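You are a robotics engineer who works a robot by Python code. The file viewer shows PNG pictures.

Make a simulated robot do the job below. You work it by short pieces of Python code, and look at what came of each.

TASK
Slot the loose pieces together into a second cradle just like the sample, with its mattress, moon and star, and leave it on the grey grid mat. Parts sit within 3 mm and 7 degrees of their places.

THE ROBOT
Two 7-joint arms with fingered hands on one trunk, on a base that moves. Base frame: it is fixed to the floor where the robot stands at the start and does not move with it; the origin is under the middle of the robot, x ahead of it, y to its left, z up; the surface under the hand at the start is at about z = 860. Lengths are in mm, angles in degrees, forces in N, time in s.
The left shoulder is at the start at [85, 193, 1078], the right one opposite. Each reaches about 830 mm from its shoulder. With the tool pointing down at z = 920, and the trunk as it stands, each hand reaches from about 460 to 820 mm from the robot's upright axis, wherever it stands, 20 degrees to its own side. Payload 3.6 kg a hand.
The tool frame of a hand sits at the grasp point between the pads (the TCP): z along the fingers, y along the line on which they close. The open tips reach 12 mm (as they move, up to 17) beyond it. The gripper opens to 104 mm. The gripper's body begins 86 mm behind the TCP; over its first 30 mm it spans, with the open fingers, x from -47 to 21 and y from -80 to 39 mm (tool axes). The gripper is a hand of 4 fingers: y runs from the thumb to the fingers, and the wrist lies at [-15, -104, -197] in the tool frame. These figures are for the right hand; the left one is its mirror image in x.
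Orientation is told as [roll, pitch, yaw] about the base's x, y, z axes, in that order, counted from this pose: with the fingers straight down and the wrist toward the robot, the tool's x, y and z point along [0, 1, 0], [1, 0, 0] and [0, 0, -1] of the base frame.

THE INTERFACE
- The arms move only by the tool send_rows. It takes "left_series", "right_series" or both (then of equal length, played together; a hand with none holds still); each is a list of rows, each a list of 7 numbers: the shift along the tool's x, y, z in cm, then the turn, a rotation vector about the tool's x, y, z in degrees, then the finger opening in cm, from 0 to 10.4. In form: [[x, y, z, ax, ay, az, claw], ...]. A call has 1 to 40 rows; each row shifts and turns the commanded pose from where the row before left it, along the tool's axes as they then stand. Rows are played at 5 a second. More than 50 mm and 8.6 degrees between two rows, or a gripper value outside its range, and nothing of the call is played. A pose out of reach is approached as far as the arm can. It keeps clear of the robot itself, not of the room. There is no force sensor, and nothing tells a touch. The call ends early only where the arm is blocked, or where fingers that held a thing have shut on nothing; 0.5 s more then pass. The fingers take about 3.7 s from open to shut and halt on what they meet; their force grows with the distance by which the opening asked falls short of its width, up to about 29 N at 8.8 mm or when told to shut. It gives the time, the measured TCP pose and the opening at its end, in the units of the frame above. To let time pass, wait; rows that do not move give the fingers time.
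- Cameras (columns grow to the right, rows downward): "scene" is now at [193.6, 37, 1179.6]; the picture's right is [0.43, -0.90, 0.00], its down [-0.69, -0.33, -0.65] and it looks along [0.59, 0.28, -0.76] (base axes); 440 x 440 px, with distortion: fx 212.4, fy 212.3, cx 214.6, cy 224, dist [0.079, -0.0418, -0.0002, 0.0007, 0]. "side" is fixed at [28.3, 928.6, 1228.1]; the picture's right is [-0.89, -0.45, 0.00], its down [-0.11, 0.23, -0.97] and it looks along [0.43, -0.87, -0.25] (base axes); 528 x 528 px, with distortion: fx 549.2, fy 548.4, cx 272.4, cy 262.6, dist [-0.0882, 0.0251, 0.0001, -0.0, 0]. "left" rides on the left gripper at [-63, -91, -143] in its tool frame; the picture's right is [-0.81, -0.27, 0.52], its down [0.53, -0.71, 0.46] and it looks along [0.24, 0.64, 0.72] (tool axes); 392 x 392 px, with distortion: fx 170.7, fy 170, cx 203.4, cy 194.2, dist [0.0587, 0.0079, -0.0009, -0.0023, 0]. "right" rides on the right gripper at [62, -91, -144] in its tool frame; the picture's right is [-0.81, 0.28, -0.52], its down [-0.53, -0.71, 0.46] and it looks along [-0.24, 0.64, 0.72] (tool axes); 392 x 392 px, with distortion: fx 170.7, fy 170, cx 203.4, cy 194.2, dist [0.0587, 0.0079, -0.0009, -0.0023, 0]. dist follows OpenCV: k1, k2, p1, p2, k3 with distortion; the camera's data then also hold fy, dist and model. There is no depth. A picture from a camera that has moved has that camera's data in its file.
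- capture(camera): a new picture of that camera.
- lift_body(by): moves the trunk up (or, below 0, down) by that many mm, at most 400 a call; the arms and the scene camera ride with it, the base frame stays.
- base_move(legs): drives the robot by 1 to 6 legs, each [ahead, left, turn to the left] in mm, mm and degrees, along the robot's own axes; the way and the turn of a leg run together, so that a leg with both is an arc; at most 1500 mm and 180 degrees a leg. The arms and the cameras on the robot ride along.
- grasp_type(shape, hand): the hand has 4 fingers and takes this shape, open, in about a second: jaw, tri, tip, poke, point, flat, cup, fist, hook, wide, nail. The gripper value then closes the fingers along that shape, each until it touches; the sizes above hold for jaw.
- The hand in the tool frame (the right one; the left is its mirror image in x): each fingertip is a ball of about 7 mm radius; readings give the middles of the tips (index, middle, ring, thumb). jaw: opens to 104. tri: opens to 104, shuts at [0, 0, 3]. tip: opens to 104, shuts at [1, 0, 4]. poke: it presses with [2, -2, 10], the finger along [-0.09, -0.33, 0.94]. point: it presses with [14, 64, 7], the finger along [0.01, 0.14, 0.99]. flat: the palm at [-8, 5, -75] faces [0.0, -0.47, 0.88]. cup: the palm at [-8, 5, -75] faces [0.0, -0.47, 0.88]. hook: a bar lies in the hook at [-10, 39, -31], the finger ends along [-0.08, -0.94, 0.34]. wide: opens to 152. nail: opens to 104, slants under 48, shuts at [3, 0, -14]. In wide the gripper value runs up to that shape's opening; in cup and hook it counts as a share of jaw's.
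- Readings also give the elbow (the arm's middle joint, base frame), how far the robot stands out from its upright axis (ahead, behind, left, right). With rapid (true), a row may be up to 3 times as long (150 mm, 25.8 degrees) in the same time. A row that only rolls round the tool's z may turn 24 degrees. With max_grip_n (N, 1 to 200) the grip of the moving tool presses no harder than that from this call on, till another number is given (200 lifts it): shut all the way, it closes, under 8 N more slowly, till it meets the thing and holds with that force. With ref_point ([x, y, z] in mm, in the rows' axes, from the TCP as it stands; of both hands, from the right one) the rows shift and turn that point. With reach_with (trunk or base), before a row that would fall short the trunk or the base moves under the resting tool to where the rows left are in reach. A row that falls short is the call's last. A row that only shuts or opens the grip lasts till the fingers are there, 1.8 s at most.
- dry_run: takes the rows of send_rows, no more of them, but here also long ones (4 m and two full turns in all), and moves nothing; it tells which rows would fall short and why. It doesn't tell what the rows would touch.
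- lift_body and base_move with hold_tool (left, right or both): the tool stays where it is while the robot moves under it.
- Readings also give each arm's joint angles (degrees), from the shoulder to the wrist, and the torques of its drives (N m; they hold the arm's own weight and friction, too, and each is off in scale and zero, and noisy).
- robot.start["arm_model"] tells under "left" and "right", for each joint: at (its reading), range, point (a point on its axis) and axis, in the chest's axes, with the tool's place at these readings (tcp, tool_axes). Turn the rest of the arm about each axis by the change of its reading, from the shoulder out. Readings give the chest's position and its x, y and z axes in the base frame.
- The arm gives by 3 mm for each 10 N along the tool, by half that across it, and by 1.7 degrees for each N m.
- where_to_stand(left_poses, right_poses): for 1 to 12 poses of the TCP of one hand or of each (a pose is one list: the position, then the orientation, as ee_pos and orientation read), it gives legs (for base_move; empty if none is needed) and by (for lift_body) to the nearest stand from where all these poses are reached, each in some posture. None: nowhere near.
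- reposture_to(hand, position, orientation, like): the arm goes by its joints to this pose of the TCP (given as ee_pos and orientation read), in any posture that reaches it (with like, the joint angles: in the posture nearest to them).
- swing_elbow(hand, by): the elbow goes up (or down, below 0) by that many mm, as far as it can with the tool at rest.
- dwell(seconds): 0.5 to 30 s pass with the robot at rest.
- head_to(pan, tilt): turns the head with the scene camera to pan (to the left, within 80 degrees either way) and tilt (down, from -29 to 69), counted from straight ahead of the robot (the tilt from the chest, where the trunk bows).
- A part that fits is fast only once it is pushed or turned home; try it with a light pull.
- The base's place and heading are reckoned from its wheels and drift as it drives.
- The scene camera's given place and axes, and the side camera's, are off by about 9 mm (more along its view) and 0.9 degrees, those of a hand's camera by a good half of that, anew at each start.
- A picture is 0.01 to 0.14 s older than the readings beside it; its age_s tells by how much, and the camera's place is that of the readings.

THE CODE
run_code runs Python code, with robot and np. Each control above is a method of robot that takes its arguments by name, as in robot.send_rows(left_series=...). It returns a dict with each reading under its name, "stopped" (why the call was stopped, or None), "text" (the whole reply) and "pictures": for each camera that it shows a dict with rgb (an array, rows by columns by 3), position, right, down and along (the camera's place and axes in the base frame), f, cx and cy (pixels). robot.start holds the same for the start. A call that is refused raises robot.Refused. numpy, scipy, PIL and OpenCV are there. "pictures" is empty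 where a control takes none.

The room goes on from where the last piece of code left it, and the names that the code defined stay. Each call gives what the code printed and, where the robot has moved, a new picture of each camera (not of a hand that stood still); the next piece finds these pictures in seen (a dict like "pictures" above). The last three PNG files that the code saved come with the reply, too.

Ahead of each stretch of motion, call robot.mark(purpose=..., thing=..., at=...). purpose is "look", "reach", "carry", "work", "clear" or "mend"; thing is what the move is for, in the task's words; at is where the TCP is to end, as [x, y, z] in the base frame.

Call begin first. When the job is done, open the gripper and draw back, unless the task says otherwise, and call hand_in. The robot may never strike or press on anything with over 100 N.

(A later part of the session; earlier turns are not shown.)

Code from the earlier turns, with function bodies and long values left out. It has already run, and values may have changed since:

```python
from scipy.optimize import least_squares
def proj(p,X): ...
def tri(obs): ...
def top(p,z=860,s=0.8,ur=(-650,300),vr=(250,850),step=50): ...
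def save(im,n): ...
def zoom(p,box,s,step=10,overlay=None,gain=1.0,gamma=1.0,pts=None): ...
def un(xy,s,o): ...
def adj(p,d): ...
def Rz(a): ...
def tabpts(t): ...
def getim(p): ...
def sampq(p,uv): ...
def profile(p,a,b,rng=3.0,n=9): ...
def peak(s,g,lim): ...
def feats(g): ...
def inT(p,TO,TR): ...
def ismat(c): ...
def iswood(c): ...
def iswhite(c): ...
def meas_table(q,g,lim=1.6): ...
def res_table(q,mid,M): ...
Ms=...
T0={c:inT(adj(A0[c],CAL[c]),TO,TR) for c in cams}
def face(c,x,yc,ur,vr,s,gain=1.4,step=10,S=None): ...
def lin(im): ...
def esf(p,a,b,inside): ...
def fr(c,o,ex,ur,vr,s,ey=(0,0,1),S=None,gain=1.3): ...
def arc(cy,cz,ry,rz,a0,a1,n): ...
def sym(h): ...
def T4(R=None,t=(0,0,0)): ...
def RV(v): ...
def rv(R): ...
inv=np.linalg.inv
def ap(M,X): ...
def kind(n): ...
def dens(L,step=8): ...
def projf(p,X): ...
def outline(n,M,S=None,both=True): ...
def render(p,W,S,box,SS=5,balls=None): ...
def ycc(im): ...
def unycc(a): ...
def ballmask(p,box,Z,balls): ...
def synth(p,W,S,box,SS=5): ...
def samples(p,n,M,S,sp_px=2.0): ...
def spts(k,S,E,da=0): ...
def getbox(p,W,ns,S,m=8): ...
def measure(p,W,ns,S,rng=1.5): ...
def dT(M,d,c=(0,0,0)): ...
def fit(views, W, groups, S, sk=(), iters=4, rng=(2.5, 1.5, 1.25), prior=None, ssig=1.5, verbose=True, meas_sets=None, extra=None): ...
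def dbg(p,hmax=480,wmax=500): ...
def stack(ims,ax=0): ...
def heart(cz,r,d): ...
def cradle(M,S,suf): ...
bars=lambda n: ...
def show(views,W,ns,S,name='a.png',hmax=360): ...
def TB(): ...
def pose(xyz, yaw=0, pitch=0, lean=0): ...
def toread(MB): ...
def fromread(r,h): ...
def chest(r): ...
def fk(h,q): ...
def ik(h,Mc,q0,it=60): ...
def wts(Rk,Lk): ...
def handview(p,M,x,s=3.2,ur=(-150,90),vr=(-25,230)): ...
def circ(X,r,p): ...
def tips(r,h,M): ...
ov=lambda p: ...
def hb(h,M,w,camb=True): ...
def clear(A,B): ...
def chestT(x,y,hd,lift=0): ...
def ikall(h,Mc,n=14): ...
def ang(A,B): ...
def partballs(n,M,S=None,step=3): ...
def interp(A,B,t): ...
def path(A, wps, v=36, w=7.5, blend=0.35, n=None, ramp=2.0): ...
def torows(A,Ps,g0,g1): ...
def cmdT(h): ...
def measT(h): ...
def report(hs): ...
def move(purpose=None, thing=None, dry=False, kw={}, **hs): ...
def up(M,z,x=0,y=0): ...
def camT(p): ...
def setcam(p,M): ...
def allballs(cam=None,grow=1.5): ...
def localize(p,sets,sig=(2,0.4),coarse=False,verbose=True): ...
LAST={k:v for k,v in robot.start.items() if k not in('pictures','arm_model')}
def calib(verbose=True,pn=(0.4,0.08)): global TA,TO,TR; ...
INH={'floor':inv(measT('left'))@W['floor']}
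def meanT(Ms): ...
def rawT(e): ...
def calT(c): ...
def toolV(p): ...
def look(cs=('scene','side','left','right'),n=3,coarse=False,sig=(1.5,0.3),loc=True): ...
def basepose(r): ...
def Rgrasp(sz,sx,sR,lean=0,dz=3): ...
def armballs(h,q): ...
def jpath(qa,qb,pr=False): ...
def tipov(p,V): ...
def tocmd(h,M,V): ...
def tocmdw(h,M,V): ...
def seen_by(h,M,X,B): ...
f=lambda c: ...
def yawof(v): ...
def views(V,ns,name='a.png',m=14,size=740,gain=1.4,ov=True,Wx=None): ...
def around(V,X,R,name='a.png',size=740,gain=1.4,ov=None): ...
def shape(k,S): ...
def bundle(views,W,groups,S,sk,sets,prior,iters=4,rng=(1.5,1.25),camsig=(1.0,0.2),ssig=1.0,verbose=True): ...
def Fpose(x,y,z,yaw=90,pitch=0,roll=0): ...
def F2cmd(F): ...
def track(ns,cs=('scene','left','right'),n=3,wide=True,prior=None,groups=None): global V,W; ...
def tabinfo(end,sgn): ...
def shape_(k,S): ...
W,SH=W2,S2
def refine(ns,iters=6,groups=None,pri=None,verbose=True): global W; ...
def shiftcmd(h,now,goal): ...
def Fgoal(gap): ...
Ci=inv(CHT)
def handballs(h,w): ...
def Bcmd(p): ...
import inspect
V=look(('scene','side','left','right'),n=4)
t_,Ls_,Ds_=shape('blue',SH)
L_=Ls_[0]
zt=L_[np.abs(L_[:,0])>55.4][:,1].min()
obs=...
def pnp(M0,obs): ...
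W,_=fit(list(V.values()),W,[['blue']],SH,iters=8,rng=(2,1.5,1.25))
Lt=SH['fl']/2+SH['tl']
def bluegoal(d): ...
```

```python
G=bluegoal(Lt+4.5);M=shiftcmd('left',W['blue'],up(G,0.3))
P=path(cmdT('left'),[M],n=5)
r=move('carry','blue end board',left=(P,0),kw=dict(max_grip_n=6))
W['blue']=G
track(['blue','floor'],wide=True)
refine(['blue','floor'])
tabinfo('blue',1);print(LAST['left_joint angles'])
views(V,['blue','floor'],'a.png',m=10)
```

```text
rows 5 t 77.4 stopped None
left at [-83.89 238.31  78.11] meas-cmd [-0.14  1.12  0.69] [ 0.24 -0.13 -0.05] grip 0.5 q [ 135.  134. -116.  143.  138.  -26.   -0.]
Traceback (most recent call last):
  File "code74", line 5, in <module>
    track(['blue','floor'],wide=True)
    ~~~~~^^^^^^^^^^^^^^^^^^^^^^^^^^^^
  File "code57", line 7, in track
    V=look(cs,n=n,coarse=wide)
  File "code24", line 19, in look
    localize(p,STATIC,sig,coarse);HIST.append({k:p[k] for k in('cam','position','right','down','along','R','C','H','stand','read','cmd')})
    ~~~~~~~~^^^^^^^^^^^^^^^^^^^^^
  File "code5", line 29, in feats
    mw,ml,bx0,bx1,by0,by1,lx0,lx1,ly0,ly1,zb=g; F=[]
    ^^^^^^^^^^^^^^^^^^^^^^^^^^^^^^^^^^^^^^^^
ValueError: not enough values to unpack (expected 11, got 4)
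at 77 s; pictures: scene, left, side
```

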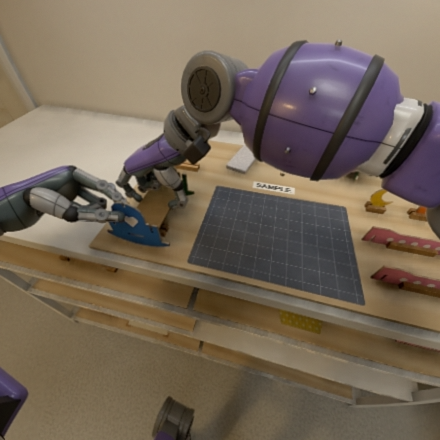

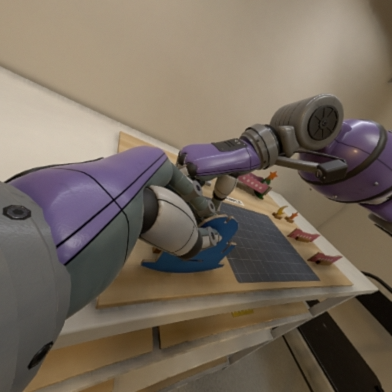

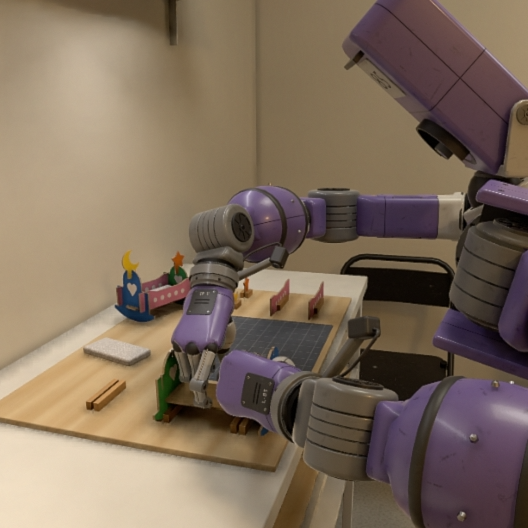

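```python
import types, dis
Gb=G.copy()
def gnames(co):
    s={i.argval for i in dis.get_instructions(co) if i.opname in('LOAD_GLOBAL',)}
    for k in co.co_consts:
        if isinstance(k,types.CodeType): s|=gnames(k)
    return s
used_={}
for k_,v_ in list(globals().items()):
    if isinstance(v_,types.FunctionType) and v_.__code__.co_filename.startswith('code'):
        for n_ in gnames(v_.__code__):
            if n_ in globals() and not callable(globals()[n_]) and not isinstance(globals()[n_],types.ModuleType): used_.setdefault(n_,[]).append(k_)
for k_ in used_: print(k_,used_[k_])
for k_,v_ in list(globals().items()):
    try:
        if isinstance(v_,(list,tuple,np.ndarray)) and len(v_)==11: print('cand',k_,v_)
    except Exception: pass
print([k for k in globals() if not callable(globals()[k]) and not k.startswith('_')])
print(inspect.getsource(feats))
```

```text
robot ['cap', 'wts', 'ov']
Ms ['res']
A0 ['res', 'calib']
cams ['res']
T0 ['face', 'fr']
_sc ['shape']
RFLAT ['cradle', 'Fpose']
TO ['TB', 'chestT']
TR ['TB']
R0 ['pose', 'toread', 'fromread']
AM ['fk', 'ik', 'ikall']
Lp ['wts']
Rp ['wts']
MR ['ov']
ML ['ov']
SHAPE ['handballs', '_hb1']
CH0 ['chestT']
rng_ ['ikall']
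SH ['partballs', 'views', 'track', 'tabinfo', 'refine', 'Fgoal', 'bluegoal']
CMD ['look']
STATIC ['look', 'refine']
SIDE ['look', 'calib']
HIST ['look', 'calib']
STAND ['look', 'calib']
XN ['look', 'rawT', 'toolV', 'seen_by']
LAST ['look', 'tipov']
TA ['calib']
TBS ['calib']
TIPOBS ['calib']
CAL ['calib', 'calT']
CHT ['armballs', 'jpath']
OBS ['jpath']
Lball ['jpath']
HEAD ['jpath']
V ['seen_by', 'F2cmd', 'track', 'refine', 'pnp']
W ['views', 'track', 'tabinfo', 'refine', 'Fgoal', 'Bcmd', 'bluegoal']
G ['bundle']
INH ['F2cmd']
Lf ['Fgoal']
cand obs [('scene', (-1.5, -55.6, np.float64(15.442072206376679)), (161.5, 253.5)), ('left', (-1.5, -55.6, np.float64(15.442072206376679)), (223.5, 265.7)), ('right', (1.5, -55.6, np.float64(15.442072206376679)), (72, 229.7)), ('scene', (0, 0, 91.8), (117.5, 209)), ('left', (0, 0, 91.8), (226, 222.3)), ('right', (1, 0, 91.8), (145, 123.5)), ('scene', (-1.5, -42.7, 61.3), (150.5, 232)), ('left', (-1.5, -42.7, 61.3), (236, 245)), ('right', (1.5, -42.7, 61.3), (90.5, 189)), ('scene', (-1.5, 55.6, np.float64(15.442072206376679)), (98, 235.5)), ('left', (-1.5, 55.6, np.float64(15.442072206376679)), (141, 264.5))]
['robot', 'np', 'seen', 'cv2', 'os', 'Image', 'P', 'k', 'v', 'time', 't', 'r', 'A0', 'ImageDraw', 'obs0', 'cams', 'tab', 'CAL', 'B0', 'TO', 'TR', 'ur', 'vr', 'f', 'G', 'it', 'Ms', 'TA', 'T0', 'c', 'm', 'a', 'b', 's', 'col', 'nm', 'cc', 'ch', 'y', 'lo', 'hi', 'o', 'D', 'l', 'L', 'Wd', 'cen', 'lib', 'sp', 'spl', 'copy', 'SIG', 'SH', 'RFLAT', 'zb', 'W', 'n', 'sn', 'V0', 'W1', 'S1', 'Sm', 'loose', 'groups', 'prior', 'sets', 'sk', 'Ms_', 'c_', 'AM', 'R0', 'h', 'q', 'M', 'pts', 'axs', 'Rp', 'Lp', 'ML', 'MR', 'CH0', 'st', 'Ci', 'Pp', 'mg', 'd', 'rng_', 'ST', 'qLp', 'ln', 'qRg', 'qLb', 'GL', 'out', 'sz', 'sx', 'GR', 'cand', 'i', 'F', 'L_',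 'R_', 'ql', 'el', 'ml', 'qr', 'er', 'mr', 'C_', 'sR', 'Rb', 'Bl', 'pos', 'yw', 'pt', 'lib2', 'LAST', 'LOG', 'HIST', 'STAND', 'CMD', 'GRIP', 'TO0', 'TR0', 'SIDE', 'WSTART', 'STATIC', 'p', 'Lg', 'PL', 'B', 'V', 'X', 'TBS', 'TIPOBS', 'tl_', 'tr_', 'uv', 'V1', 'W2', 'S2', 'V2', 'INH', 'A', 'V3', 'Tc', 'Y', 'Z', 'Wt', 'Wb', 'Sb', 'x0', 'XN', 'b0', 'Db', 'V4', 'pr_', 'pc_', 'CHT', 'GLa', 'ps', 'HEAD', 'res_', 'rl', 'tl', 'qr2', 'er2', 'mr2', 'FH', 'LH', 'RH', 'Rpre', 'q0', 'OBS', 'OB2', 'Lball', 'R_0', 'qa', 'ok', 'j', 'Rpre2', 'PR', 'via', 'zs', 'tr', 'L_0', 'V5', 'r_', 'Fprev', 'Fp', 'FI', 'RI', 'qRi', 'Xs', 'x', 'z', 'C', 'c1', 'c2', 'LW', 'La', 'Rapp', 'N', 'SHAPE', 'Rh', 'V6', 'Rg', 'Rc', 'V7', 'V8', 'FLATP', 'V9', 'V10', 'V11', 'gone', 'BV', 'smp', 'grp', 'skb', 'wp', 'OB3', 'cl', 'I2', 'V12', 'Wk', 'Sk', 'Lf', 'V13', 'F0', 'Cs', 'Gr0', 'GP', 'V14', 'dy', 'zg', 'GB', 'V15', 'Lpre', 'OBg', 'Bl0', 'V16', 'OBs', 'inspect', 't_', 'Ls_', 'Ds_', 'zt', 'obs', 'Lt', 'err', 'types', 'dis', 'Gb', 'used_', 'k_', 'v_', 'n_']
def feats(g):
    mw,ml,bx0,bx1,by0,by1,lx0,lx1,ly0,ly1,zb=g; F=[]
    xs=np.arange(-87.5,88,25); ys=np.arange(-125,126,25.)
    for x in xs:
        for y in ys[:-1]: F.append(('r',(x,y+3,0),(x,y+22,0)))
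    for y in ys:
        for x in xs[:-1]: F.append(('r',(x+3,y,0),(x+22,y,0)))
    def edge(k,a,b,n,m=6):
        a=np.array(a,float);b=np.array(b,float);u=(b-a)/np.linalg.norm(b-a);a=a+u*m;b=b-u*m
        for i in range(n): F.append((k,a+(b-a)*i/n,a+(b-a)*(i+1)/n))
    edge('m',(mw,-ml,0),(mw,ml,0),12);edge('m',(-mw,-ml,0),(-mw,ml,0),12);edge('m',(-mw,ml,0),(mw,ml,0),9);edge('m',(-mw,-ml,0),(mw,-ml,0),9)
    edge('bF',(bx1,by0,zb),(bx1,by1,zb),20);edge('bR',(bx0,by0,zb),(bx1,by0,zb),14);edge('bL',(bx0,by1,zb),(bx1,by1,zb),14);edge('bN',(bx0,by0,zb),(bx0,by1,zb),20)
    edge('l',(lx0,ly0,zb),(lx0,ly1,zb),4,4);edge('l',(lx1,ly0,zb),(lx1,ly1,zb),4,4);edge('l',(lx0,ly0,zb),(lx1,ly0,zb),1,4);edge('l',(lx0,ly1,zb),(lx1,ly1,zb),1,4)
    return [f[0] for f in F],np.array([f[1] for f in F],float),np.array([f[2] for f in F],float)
at 77 s; pictures: none, as the robot has not moved
```

```python
import linecache
import re
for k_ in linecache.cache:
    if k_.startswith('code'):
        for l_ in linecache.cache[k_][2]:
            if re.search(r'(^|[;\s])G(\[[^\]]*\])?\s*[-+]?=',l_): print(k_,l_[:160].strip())
def _restore():
    g=np.array([102.5,135,-113,287,-310,310,114.5,137,-35,56,-0.4])
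    print({c:Ms[c].shape for c in Ms})
    def rs(g):
        K,a,b=feats(g);mid=(a+b)/2
        return np.concatenate([[(g[10]+0.6)/0.3]]+[res_table(T0[c],mid,Ms[c])/0.1 for c in T0])
    r=least_squares(rs,g,loss='soft_l1',f_scale=2);print(np.median(np.abs(r.fun)));return r.x
G=_restore();print(G);G[2]=-113.2
GKEEP=G.copy()
```

```text
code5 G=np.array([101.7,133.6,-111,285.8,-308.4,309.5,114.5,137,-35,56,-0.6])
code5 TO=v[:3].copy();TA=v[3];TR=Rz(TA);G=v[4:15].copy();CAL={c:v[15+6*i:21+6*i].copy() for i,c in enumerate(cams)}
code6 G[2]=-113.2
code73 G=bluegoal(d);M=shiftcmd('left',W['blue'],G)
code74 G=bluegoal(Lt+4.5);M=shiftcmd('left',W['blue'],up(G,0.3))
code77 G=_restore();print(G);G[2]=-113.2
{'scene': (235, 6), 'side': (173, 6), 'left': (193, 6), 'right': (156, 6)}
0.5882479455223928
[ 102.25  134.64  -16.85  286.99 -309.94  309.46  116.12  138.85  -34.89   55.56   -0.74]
at 77 s; pictures: none, as the robot has not moved
```

```python
track(['blue','floor'],wide=True)
refine(['blue','floor'])
tabinfo('blue',1);print(LAST['left_joint angles'])
views(V,['blue','floor'],'a.png',m=10)
```

```text
loc scene 209 849 d [ 0.36 -0.26 -0.03 -0.01 -0.01  0.  ] sd [0.2  0.19 0.11 0.03 0.03 0.01] med 0.20
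 loc left 92 928 d [ 0.73 -0.52 -0.33 -0.16 -0.06 -0.03] sd [0.16 0.17 0.15 0.02 0.02 0.02] med 0.14
   tool by sight [-84.33 238.11  78.62] - cmd [-0.57  0.92  1.2 ] [ 0.31  0.02 -0.07]
 loc right 19 124 d [ 0.85 -0.43 -0.13  0.2  -0.37  0.42] sd [0.54 0.61 0.15 0.14 0.13 0.15] med 0.19
   tool by sight [-13.66 224.97  22.34] - cmd [-0.15 -0.69  0.62] [ 0.02  0.23 -0.15]
  views [('scene', 179, 0.13), ('left', 84, 0.11), ('right', 347, 0.07)] last step 0.06
   blue t [-86.28 224.4    0.41] rv [0.08 0.75 0.05] d [-0.61 -0.43 -0.29 -0.35  0.75  0.29] sd [0.06 0.18 0.07 0.16 0.04 0.06]
   floor t [-14.04 223.5   27.33] rv [ 69.69 -69.01  68.32] d [-0.63 -0.83  0.87 -0.14  0.33 -0.03] sd [0.15 0.71 1.18 0.71 0.4  0.22]
   [('scene', 209, 178, 0.1), ('left', 92, 84, 0.09), ('right', 21, 344, 0.06)] last 0.03
   blue t [-85.99 224.72   0.27] rv [0.3  0.65 0.14] d [ 0.3   0.31 -0.14  0.22 -0.09  0.09] sd [0.07 0.17 0.1  0.15 0.07 0.06]
   floor t [-13.59 222.96  28.26] rv [ 69.47 -68.97  68.5 ] d [ 0.45 -0.54  0.93 -0.2  -0.13 -0.02] sd [0.14 0.61 1.01 0.6  0.39 0.21]
tab tip corners in blue [[  4.4   11.74   2.43]
 [  4.2  -14.26   2.52]] shoulders [14.34 13.9 ] axis [0.44 0.05]
[135.4, 134.2, -116.3, 142.7, 138.5, -26.5, -0.4]
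at 77 s; pictures: a.png
```

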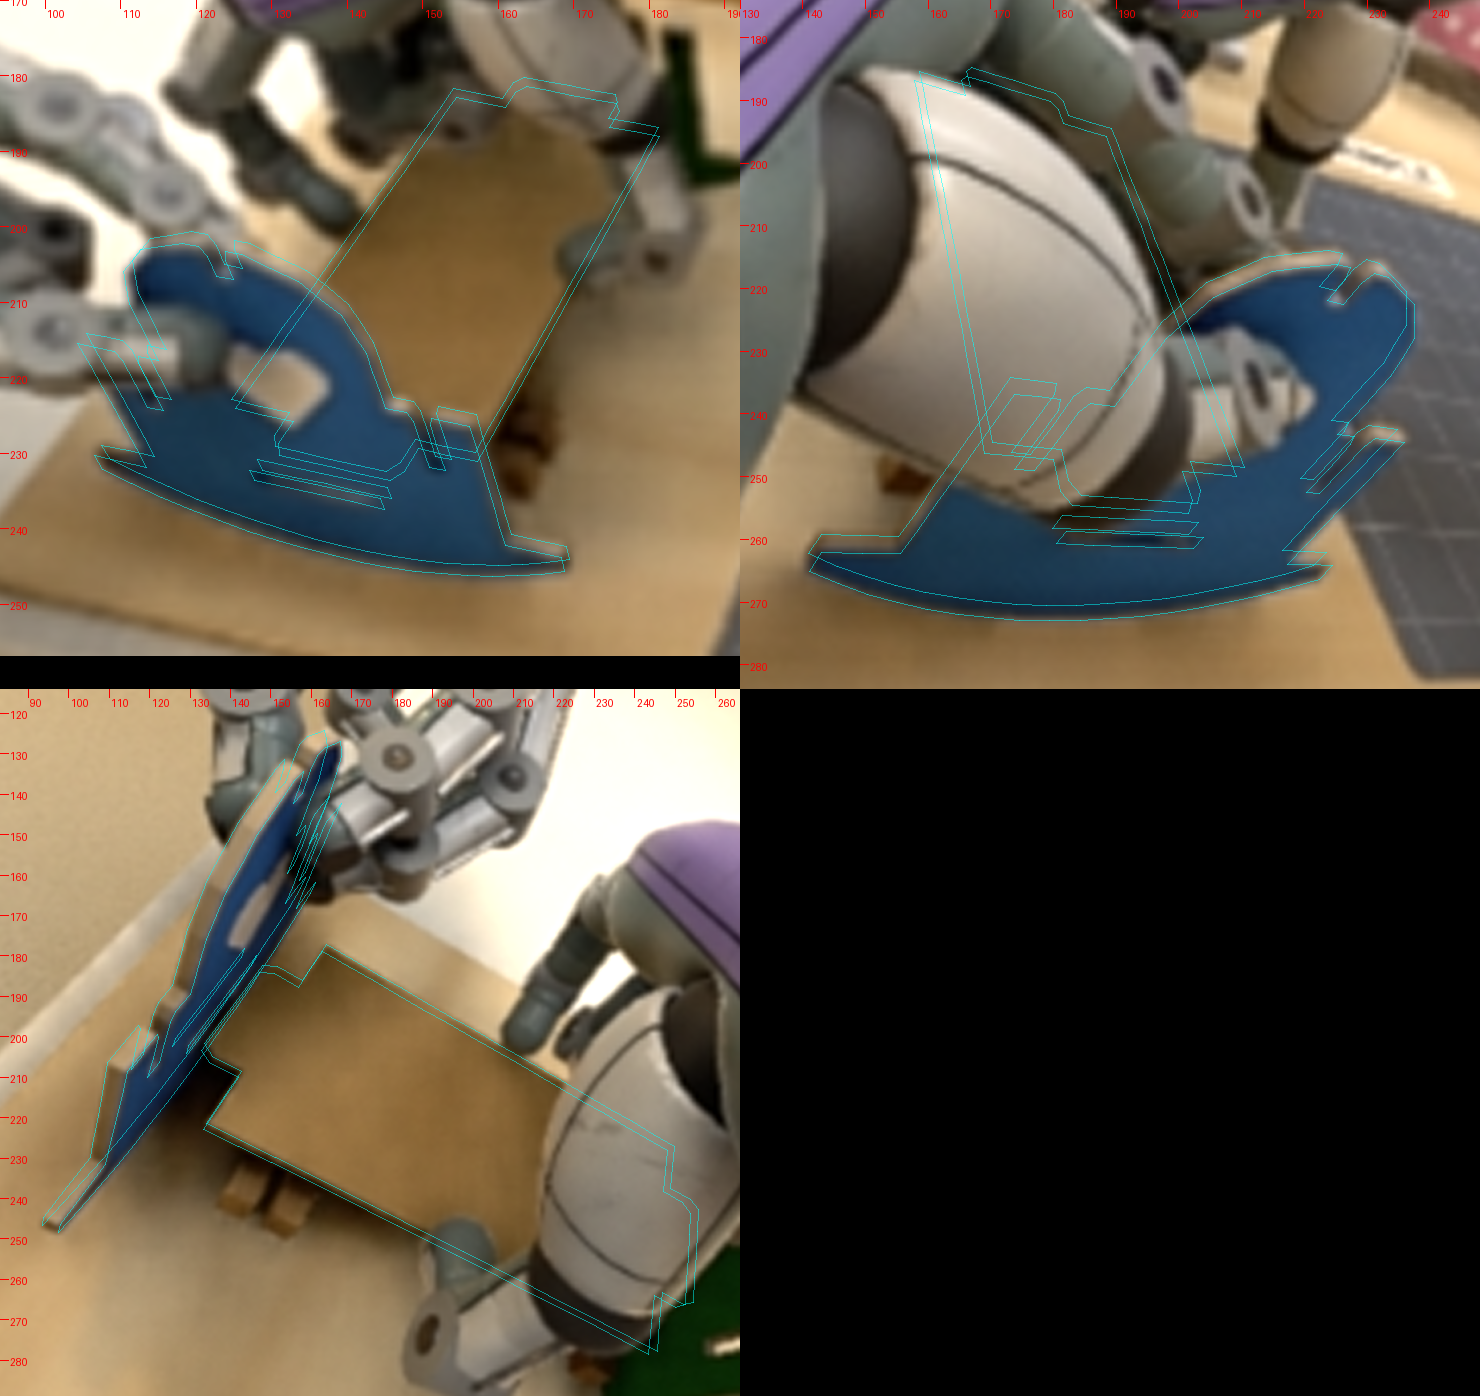

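```python
FLO=T4(RV([69.66,-69.34,68.53]),[-13.41,224.33,26.46])
W['floor']=FLO.copy()
V=look(('scene','side','left','right'),n=6)
refine(['blue','floor','green'],iters=8,pri={'floor':[.5,.5,.5,.4,.4,.4]})
tabinfo('blue',1);tabinfo('green',-1)
print('tab tip',ap(W['floor'],[[0,Lt,0]]),'slot',ap(W['blue'],[[0,0,SH['hz']]]))
around(V,(-82,222,27),38,'a.png',gain=2.2)
```

```text
loc scene 209 851 d [ 0.51 -0.1  -0.13  0.01 -0.03  0.01] sd [0.2  0.19 0.11 0.03 0.03 0.01] med 0.20
 loc left 88 932 d [ 0.68 -0.4  -0.25 -0.13 -0.06 -0.05] sd [0.16 0.17 0.15 0.02 0.02 0.02] med 0.14
   tool by sight [-84.27 238.08  78.52] - cmd [-0.52  0.89  1.1 ] [ 0.28  0.01 -0.05]
 loc right 17 128 d [-0.52  0.04  0.26  0.1   0.16  0.21] sd [0.47 0.6  0.17 0.14 0.12 0.13] med 0.11
   tool by sight [-12.84 224.77  21.87] - cmd [ 0.67 -0.9   0.14] [ 0.16 -0.3  -0.32]
   [('scene', 209, 194, 0.07), ('side', 74, 175, 0.09), ('left', 90, 84, 0.05), ('right', 18, 435, 0.05)] last 0.02
   blue t [-85.5  224.73   0.1 ] rv [ 0.48  0.31 -0.  ] d [ 0.48  0.01 -0.18  0.18 -0.35 -0.14] sd [0.06 0.16 0.1  0.14 0.06 0.05]
   floor t [-13.43 224.39  26.44] rv [ 69.41 -69.37  68.61] d [-0.02  0.06 -0.02 -0.15 -0.12 -0.11] sd [0.08 0.14 0.18 0.22 0.2  0.14]
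   green t [ 47.54 224.44  -0.08] rv [ 0.37  0.27 -0.  ] d [ 0.07 -0.18  0.23 -0.08 -0.11  0.02] sd [0.11 0.15 0.14 0.14 0.12 0.13]
tab tip corners in blue [[  4.24  13.3    0.37]
 [  4.08 -12.7    0.46]] shoulders [14.15 13.81] axis [0.34 0.07]
tab tip corners in green [[  6.75  12.72  -0.32]
 [  6.59 -13.28  -0.28]] shoulders [-2.97 -3.32] axis [-0.34 -0.11]
tab tip [[-81.2  224.8   26.89]] slot [[-85.36 224.5   26.5 ]]
at 77 s; pictures: a.png
```

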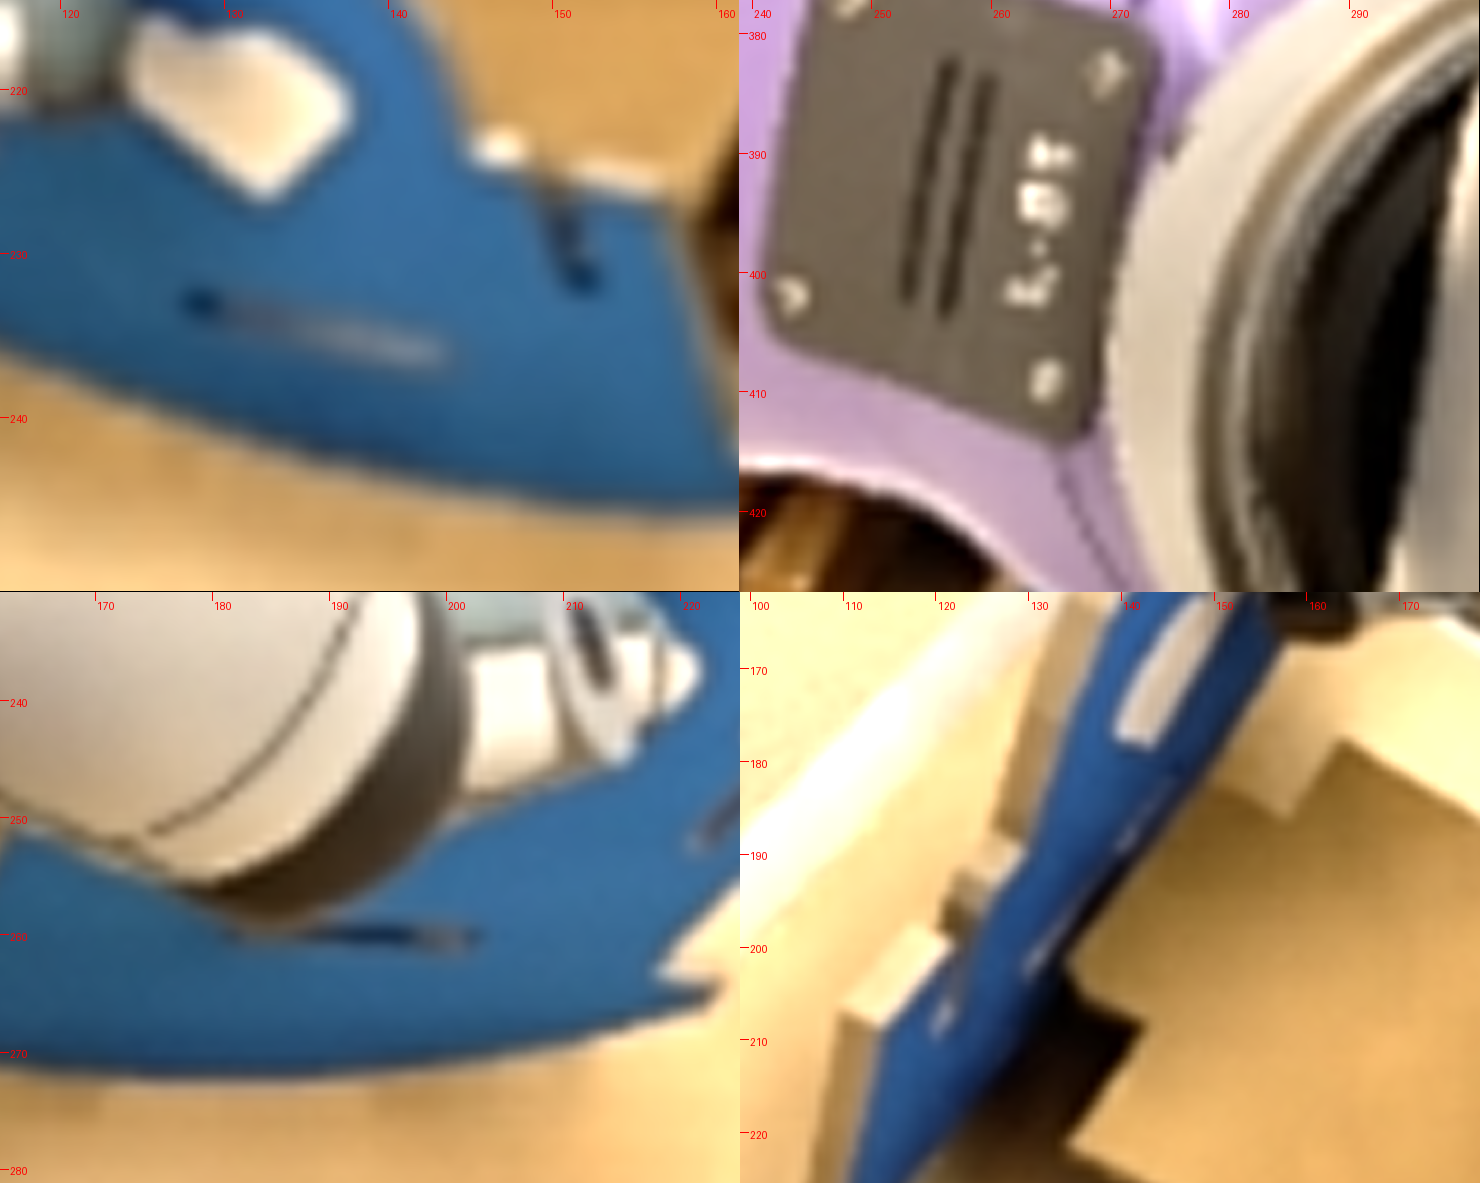

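```python
INH['blue']=inv(toolV(V['left']))@W['blue'];Bprev=W['blue'].copy()
A=cmdT('left')
P=[up(A,0.4,2,0.3),up(A,0.4,3.5,0.3),up(A,0.4,4.7,0.3),up(A,0.4,5.7,0.3)]
r=move('work','blue end board',left=(P,0),kw=dict(max_grip_n=6))
def chk(n=4):
    global V,W
    V=look(('scene','side','left','right'),n=n)
    W['blue']=toolV(V['left'])@INH['blue'];print('blue if rigid',W['blue'][:3,3],rv(W['blue']))
    W,_=fit(list(V.values()),W,[['blue']],SH,iters=6,rng=(3,2,1.5,1.25),verbose=False)
    refine(['blue','floor','green'],iters=7,pri={'floor':[1.5,1,1,.7,.7,.7]})
    tabinfo('blue',1);tabinfo('green',-1)
chk()
around(V,(-80,222,35),55,'a.png',gain=2.0)
```

```text
rows 4 t 78.6 stopped None
left at [-78.07 236.8   79.41] meas-cmd [-0.02 -0.69  1.59] [ 0.24 -0.13 -0.05] grip 0.4 q [ 135.  133. -116.  142.  138.  -26.    0.]
 loc scene 210 845 d [ 0.5  -0.09 -0.16  0.   -0.04  0.01] sd [0.2  0.18 0.11 0.03 0.03 0.01] med 0.19
 loc left 93 903 d [-0.4   0.09 -0.03 -0.19 -0.03 -0.1 ] sd [0.15 0.2  0.19 0.03 0.02 0.02] med 0.17
   tool by sight [-78.46 237.05  78.76] - cmd [-0.4  -0.44  0.94] [ 0.24  0.08 -0.08]
 loc right 17 125 d [-0.45  0.38  0.06  0.21  0.15  0.25] sd [0.46 0.58 0.15 0.14 0.12 0.13] med 0.12
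   tool by sight [-12.83 224.77  21.86] - cmd [ 0.68 -0.9   0.14] [ 0.25 -0.24 -0.3 ]
blue if rigid [-79.56 223.6    0.27] [ 0.42  0.38 -0.04]
   [('scene', 211, 214, 0.07), ('side', 72, 169, 0.09), ('left', 94, 91, 0.06), ('right', 18, 397, 0.06)] last 0.04
   blue t [-80.55 224.32   0.75] rv [ 0.53  0.68 -0.08] d [-0.17  0.06  0.22  0.06  0.01  0.01] sd [0.06 0.17 0.1  0.15 0.06 0.05]
   floor t [-13.49 224.68  26.2 ] rv [ 69.11 -69.77  68.79] d [-0.06  0.29 -0.24  0.02 -0.42 -0.16] sd [0.1  0.13 0.17 0.23 0.17 0.15]
   green t [ 47.51 224.47  -0.2 ] rv [ 0.4   0.36 -0.07] d [-0.03  0.03 -0.13  0.03  0.08 -0.07] sd [0.11 0.15 0.14 0.14 0.12 0.13]
tab tip corners in blue [[ -0.91  14.2   -1.07]
 [ -1.11 -11.8   -0.97]] shoulders [9.02 8.59] axis [ 0.42 -0.72]
tab tip corners in green [[  6.7   12.8    0.07]
 [  6.51 -13.2    0.11]] shoulders [-2.99 -3.44] axis [-0.44  0.4 ]
at 79 s; pictures: scene, left, side, a.png
```

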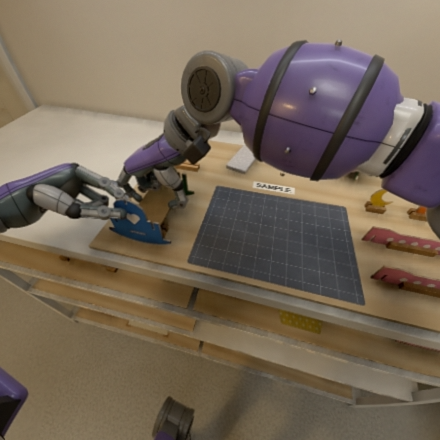

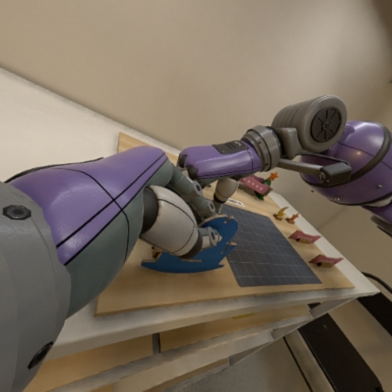

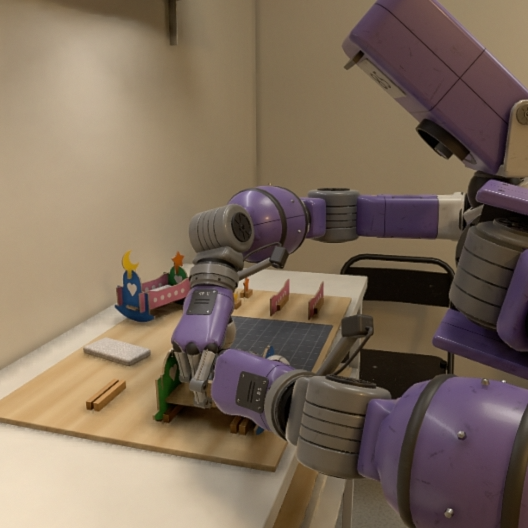

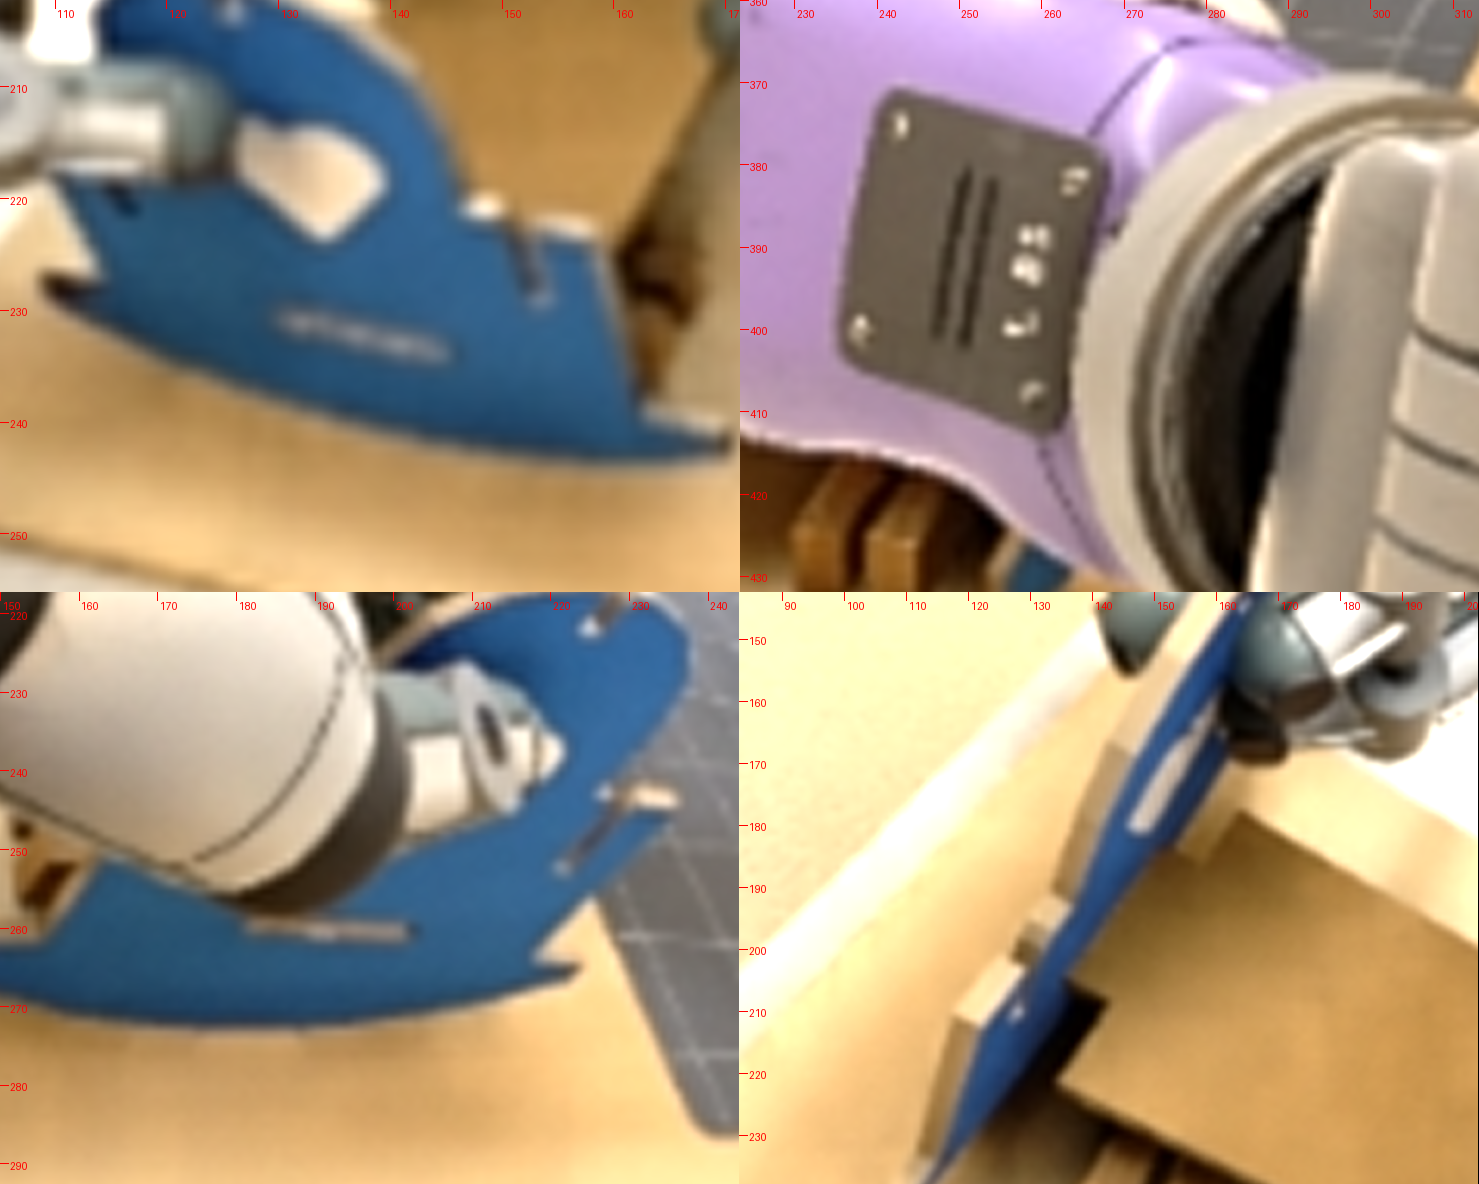

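```python
A=cmdT('left');B=cmdT('right')
PL=[up(A,-0.2,1.2,0.7),up(A,-0.3,3,1.0),up(A,-0.3,4.8,1.0),up(A,-0.3,6.4,1.0),up(A,-0.3,7.6,1.0),up(A,-0.3,8.6,1.0)]
PR=[up(B,0,x_,0) for x_ in(0,0.3,0.6,0.9,1.2,1.5)]
r=move('work','blue end board',left=(PL,0),right=(PR,0),kw=dict(max_grip_n=6))
W['floor']=up(W['floor'],0,1.2,0)
chk()
around(V,(-72,222,35),60,'a.png',gain=2.0)
```

```text
rows 6 t 80.4 stopped None
left at [-69.85 237.78  77.61] meas-cmd [-0.39 -0.71  0.09] [ 0.24 -0.13 -0.05] grip 0.0 q [ 136.  131. -116.  141.  139.  -25.    1.]
right at [ -9.86 225.07  23.41] meas-cmd [ 2.15 -0.59  1.68] [-0.05 -0.36 -0.23] grip 52.5 q [122.  -5. -87.  78. 104. -58. -20.]
 loc scene 209 840 d [ 0.55 -0.11 -0.22  0.   -0.04  0.01] sd [0.19 0.18 0.1  0.03 0.03 0.01] med 0.20
 loc left 101 915 d [ 0.33 -1.43 -1.35 -0.17 -0.1  -0.07] sd [0.14 0.18 0.15 0.02 0.02 0.02] med 0.15
   tool by sight [-70.34 238.75  78.94] - cmd [-0.88  0.26  1.42] [ 0.3   0.06 -0.04]
 loc right 15 142 d [-0.93  0.9   0.81  0.26 -0.03  0.1 ] sd [0.49 0.62 0.15 0.14 0.12 0.14] med 0.10
   tool by sight [-10.56 225.37  22.16] - cmd [ 1.45 -0.29  0.44] [ 0.17 -0.2  -0.16]
blue if rigid [-71.41 225.39   0.43] [0.48 0.36 0.  ]
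   [('scene', 209, 200, 0.07), ('side', 69, 147, 0.08), ('left', 100, 88, 0.07), ('right', 20, 376, 0.08)] last 0.06
   blue t [-72.56 225.8    0.56] rv [ 0.47  0.97 -0.33] d [-0.43 -0.28  0.52 -0.41 -0.05 -0.09] sd [0.07 0.19 0.11 0.16 0.06 0.07]
   floor t [-11.51 224.89  25.94] rv [ 69.92 -70.2   68.22] d [ 0.78  0.21 -0.25  0.88  0.26  0.05] sd [0.09 0.13 0.16 0.22 0.15 0.14]
   green t [ 47.93 225.5   -0.49] rv [1.08 0.59 0.6 ] d [ 0.42  1.03 -0.29  0.68  0.23  0.66] sd [0.13 0.17 0.15 0.16 0.14 0.15]
tab tip corners in blue [[ -7.13  12.79  -0.7 ]
 [ -7.18 -13.2   -1.03]] shoulders [2.72 2.61] axis [ 0.12 -0.74]
tab tip corners in green [[  8.28  12.26  -0.11]
 [  7.81 -13.73  -0.16]] shoulders [-1.24 -2.3 ] axis [-1.05  0.37]
at 80 s; pictures: scene, left, side, a.png
```

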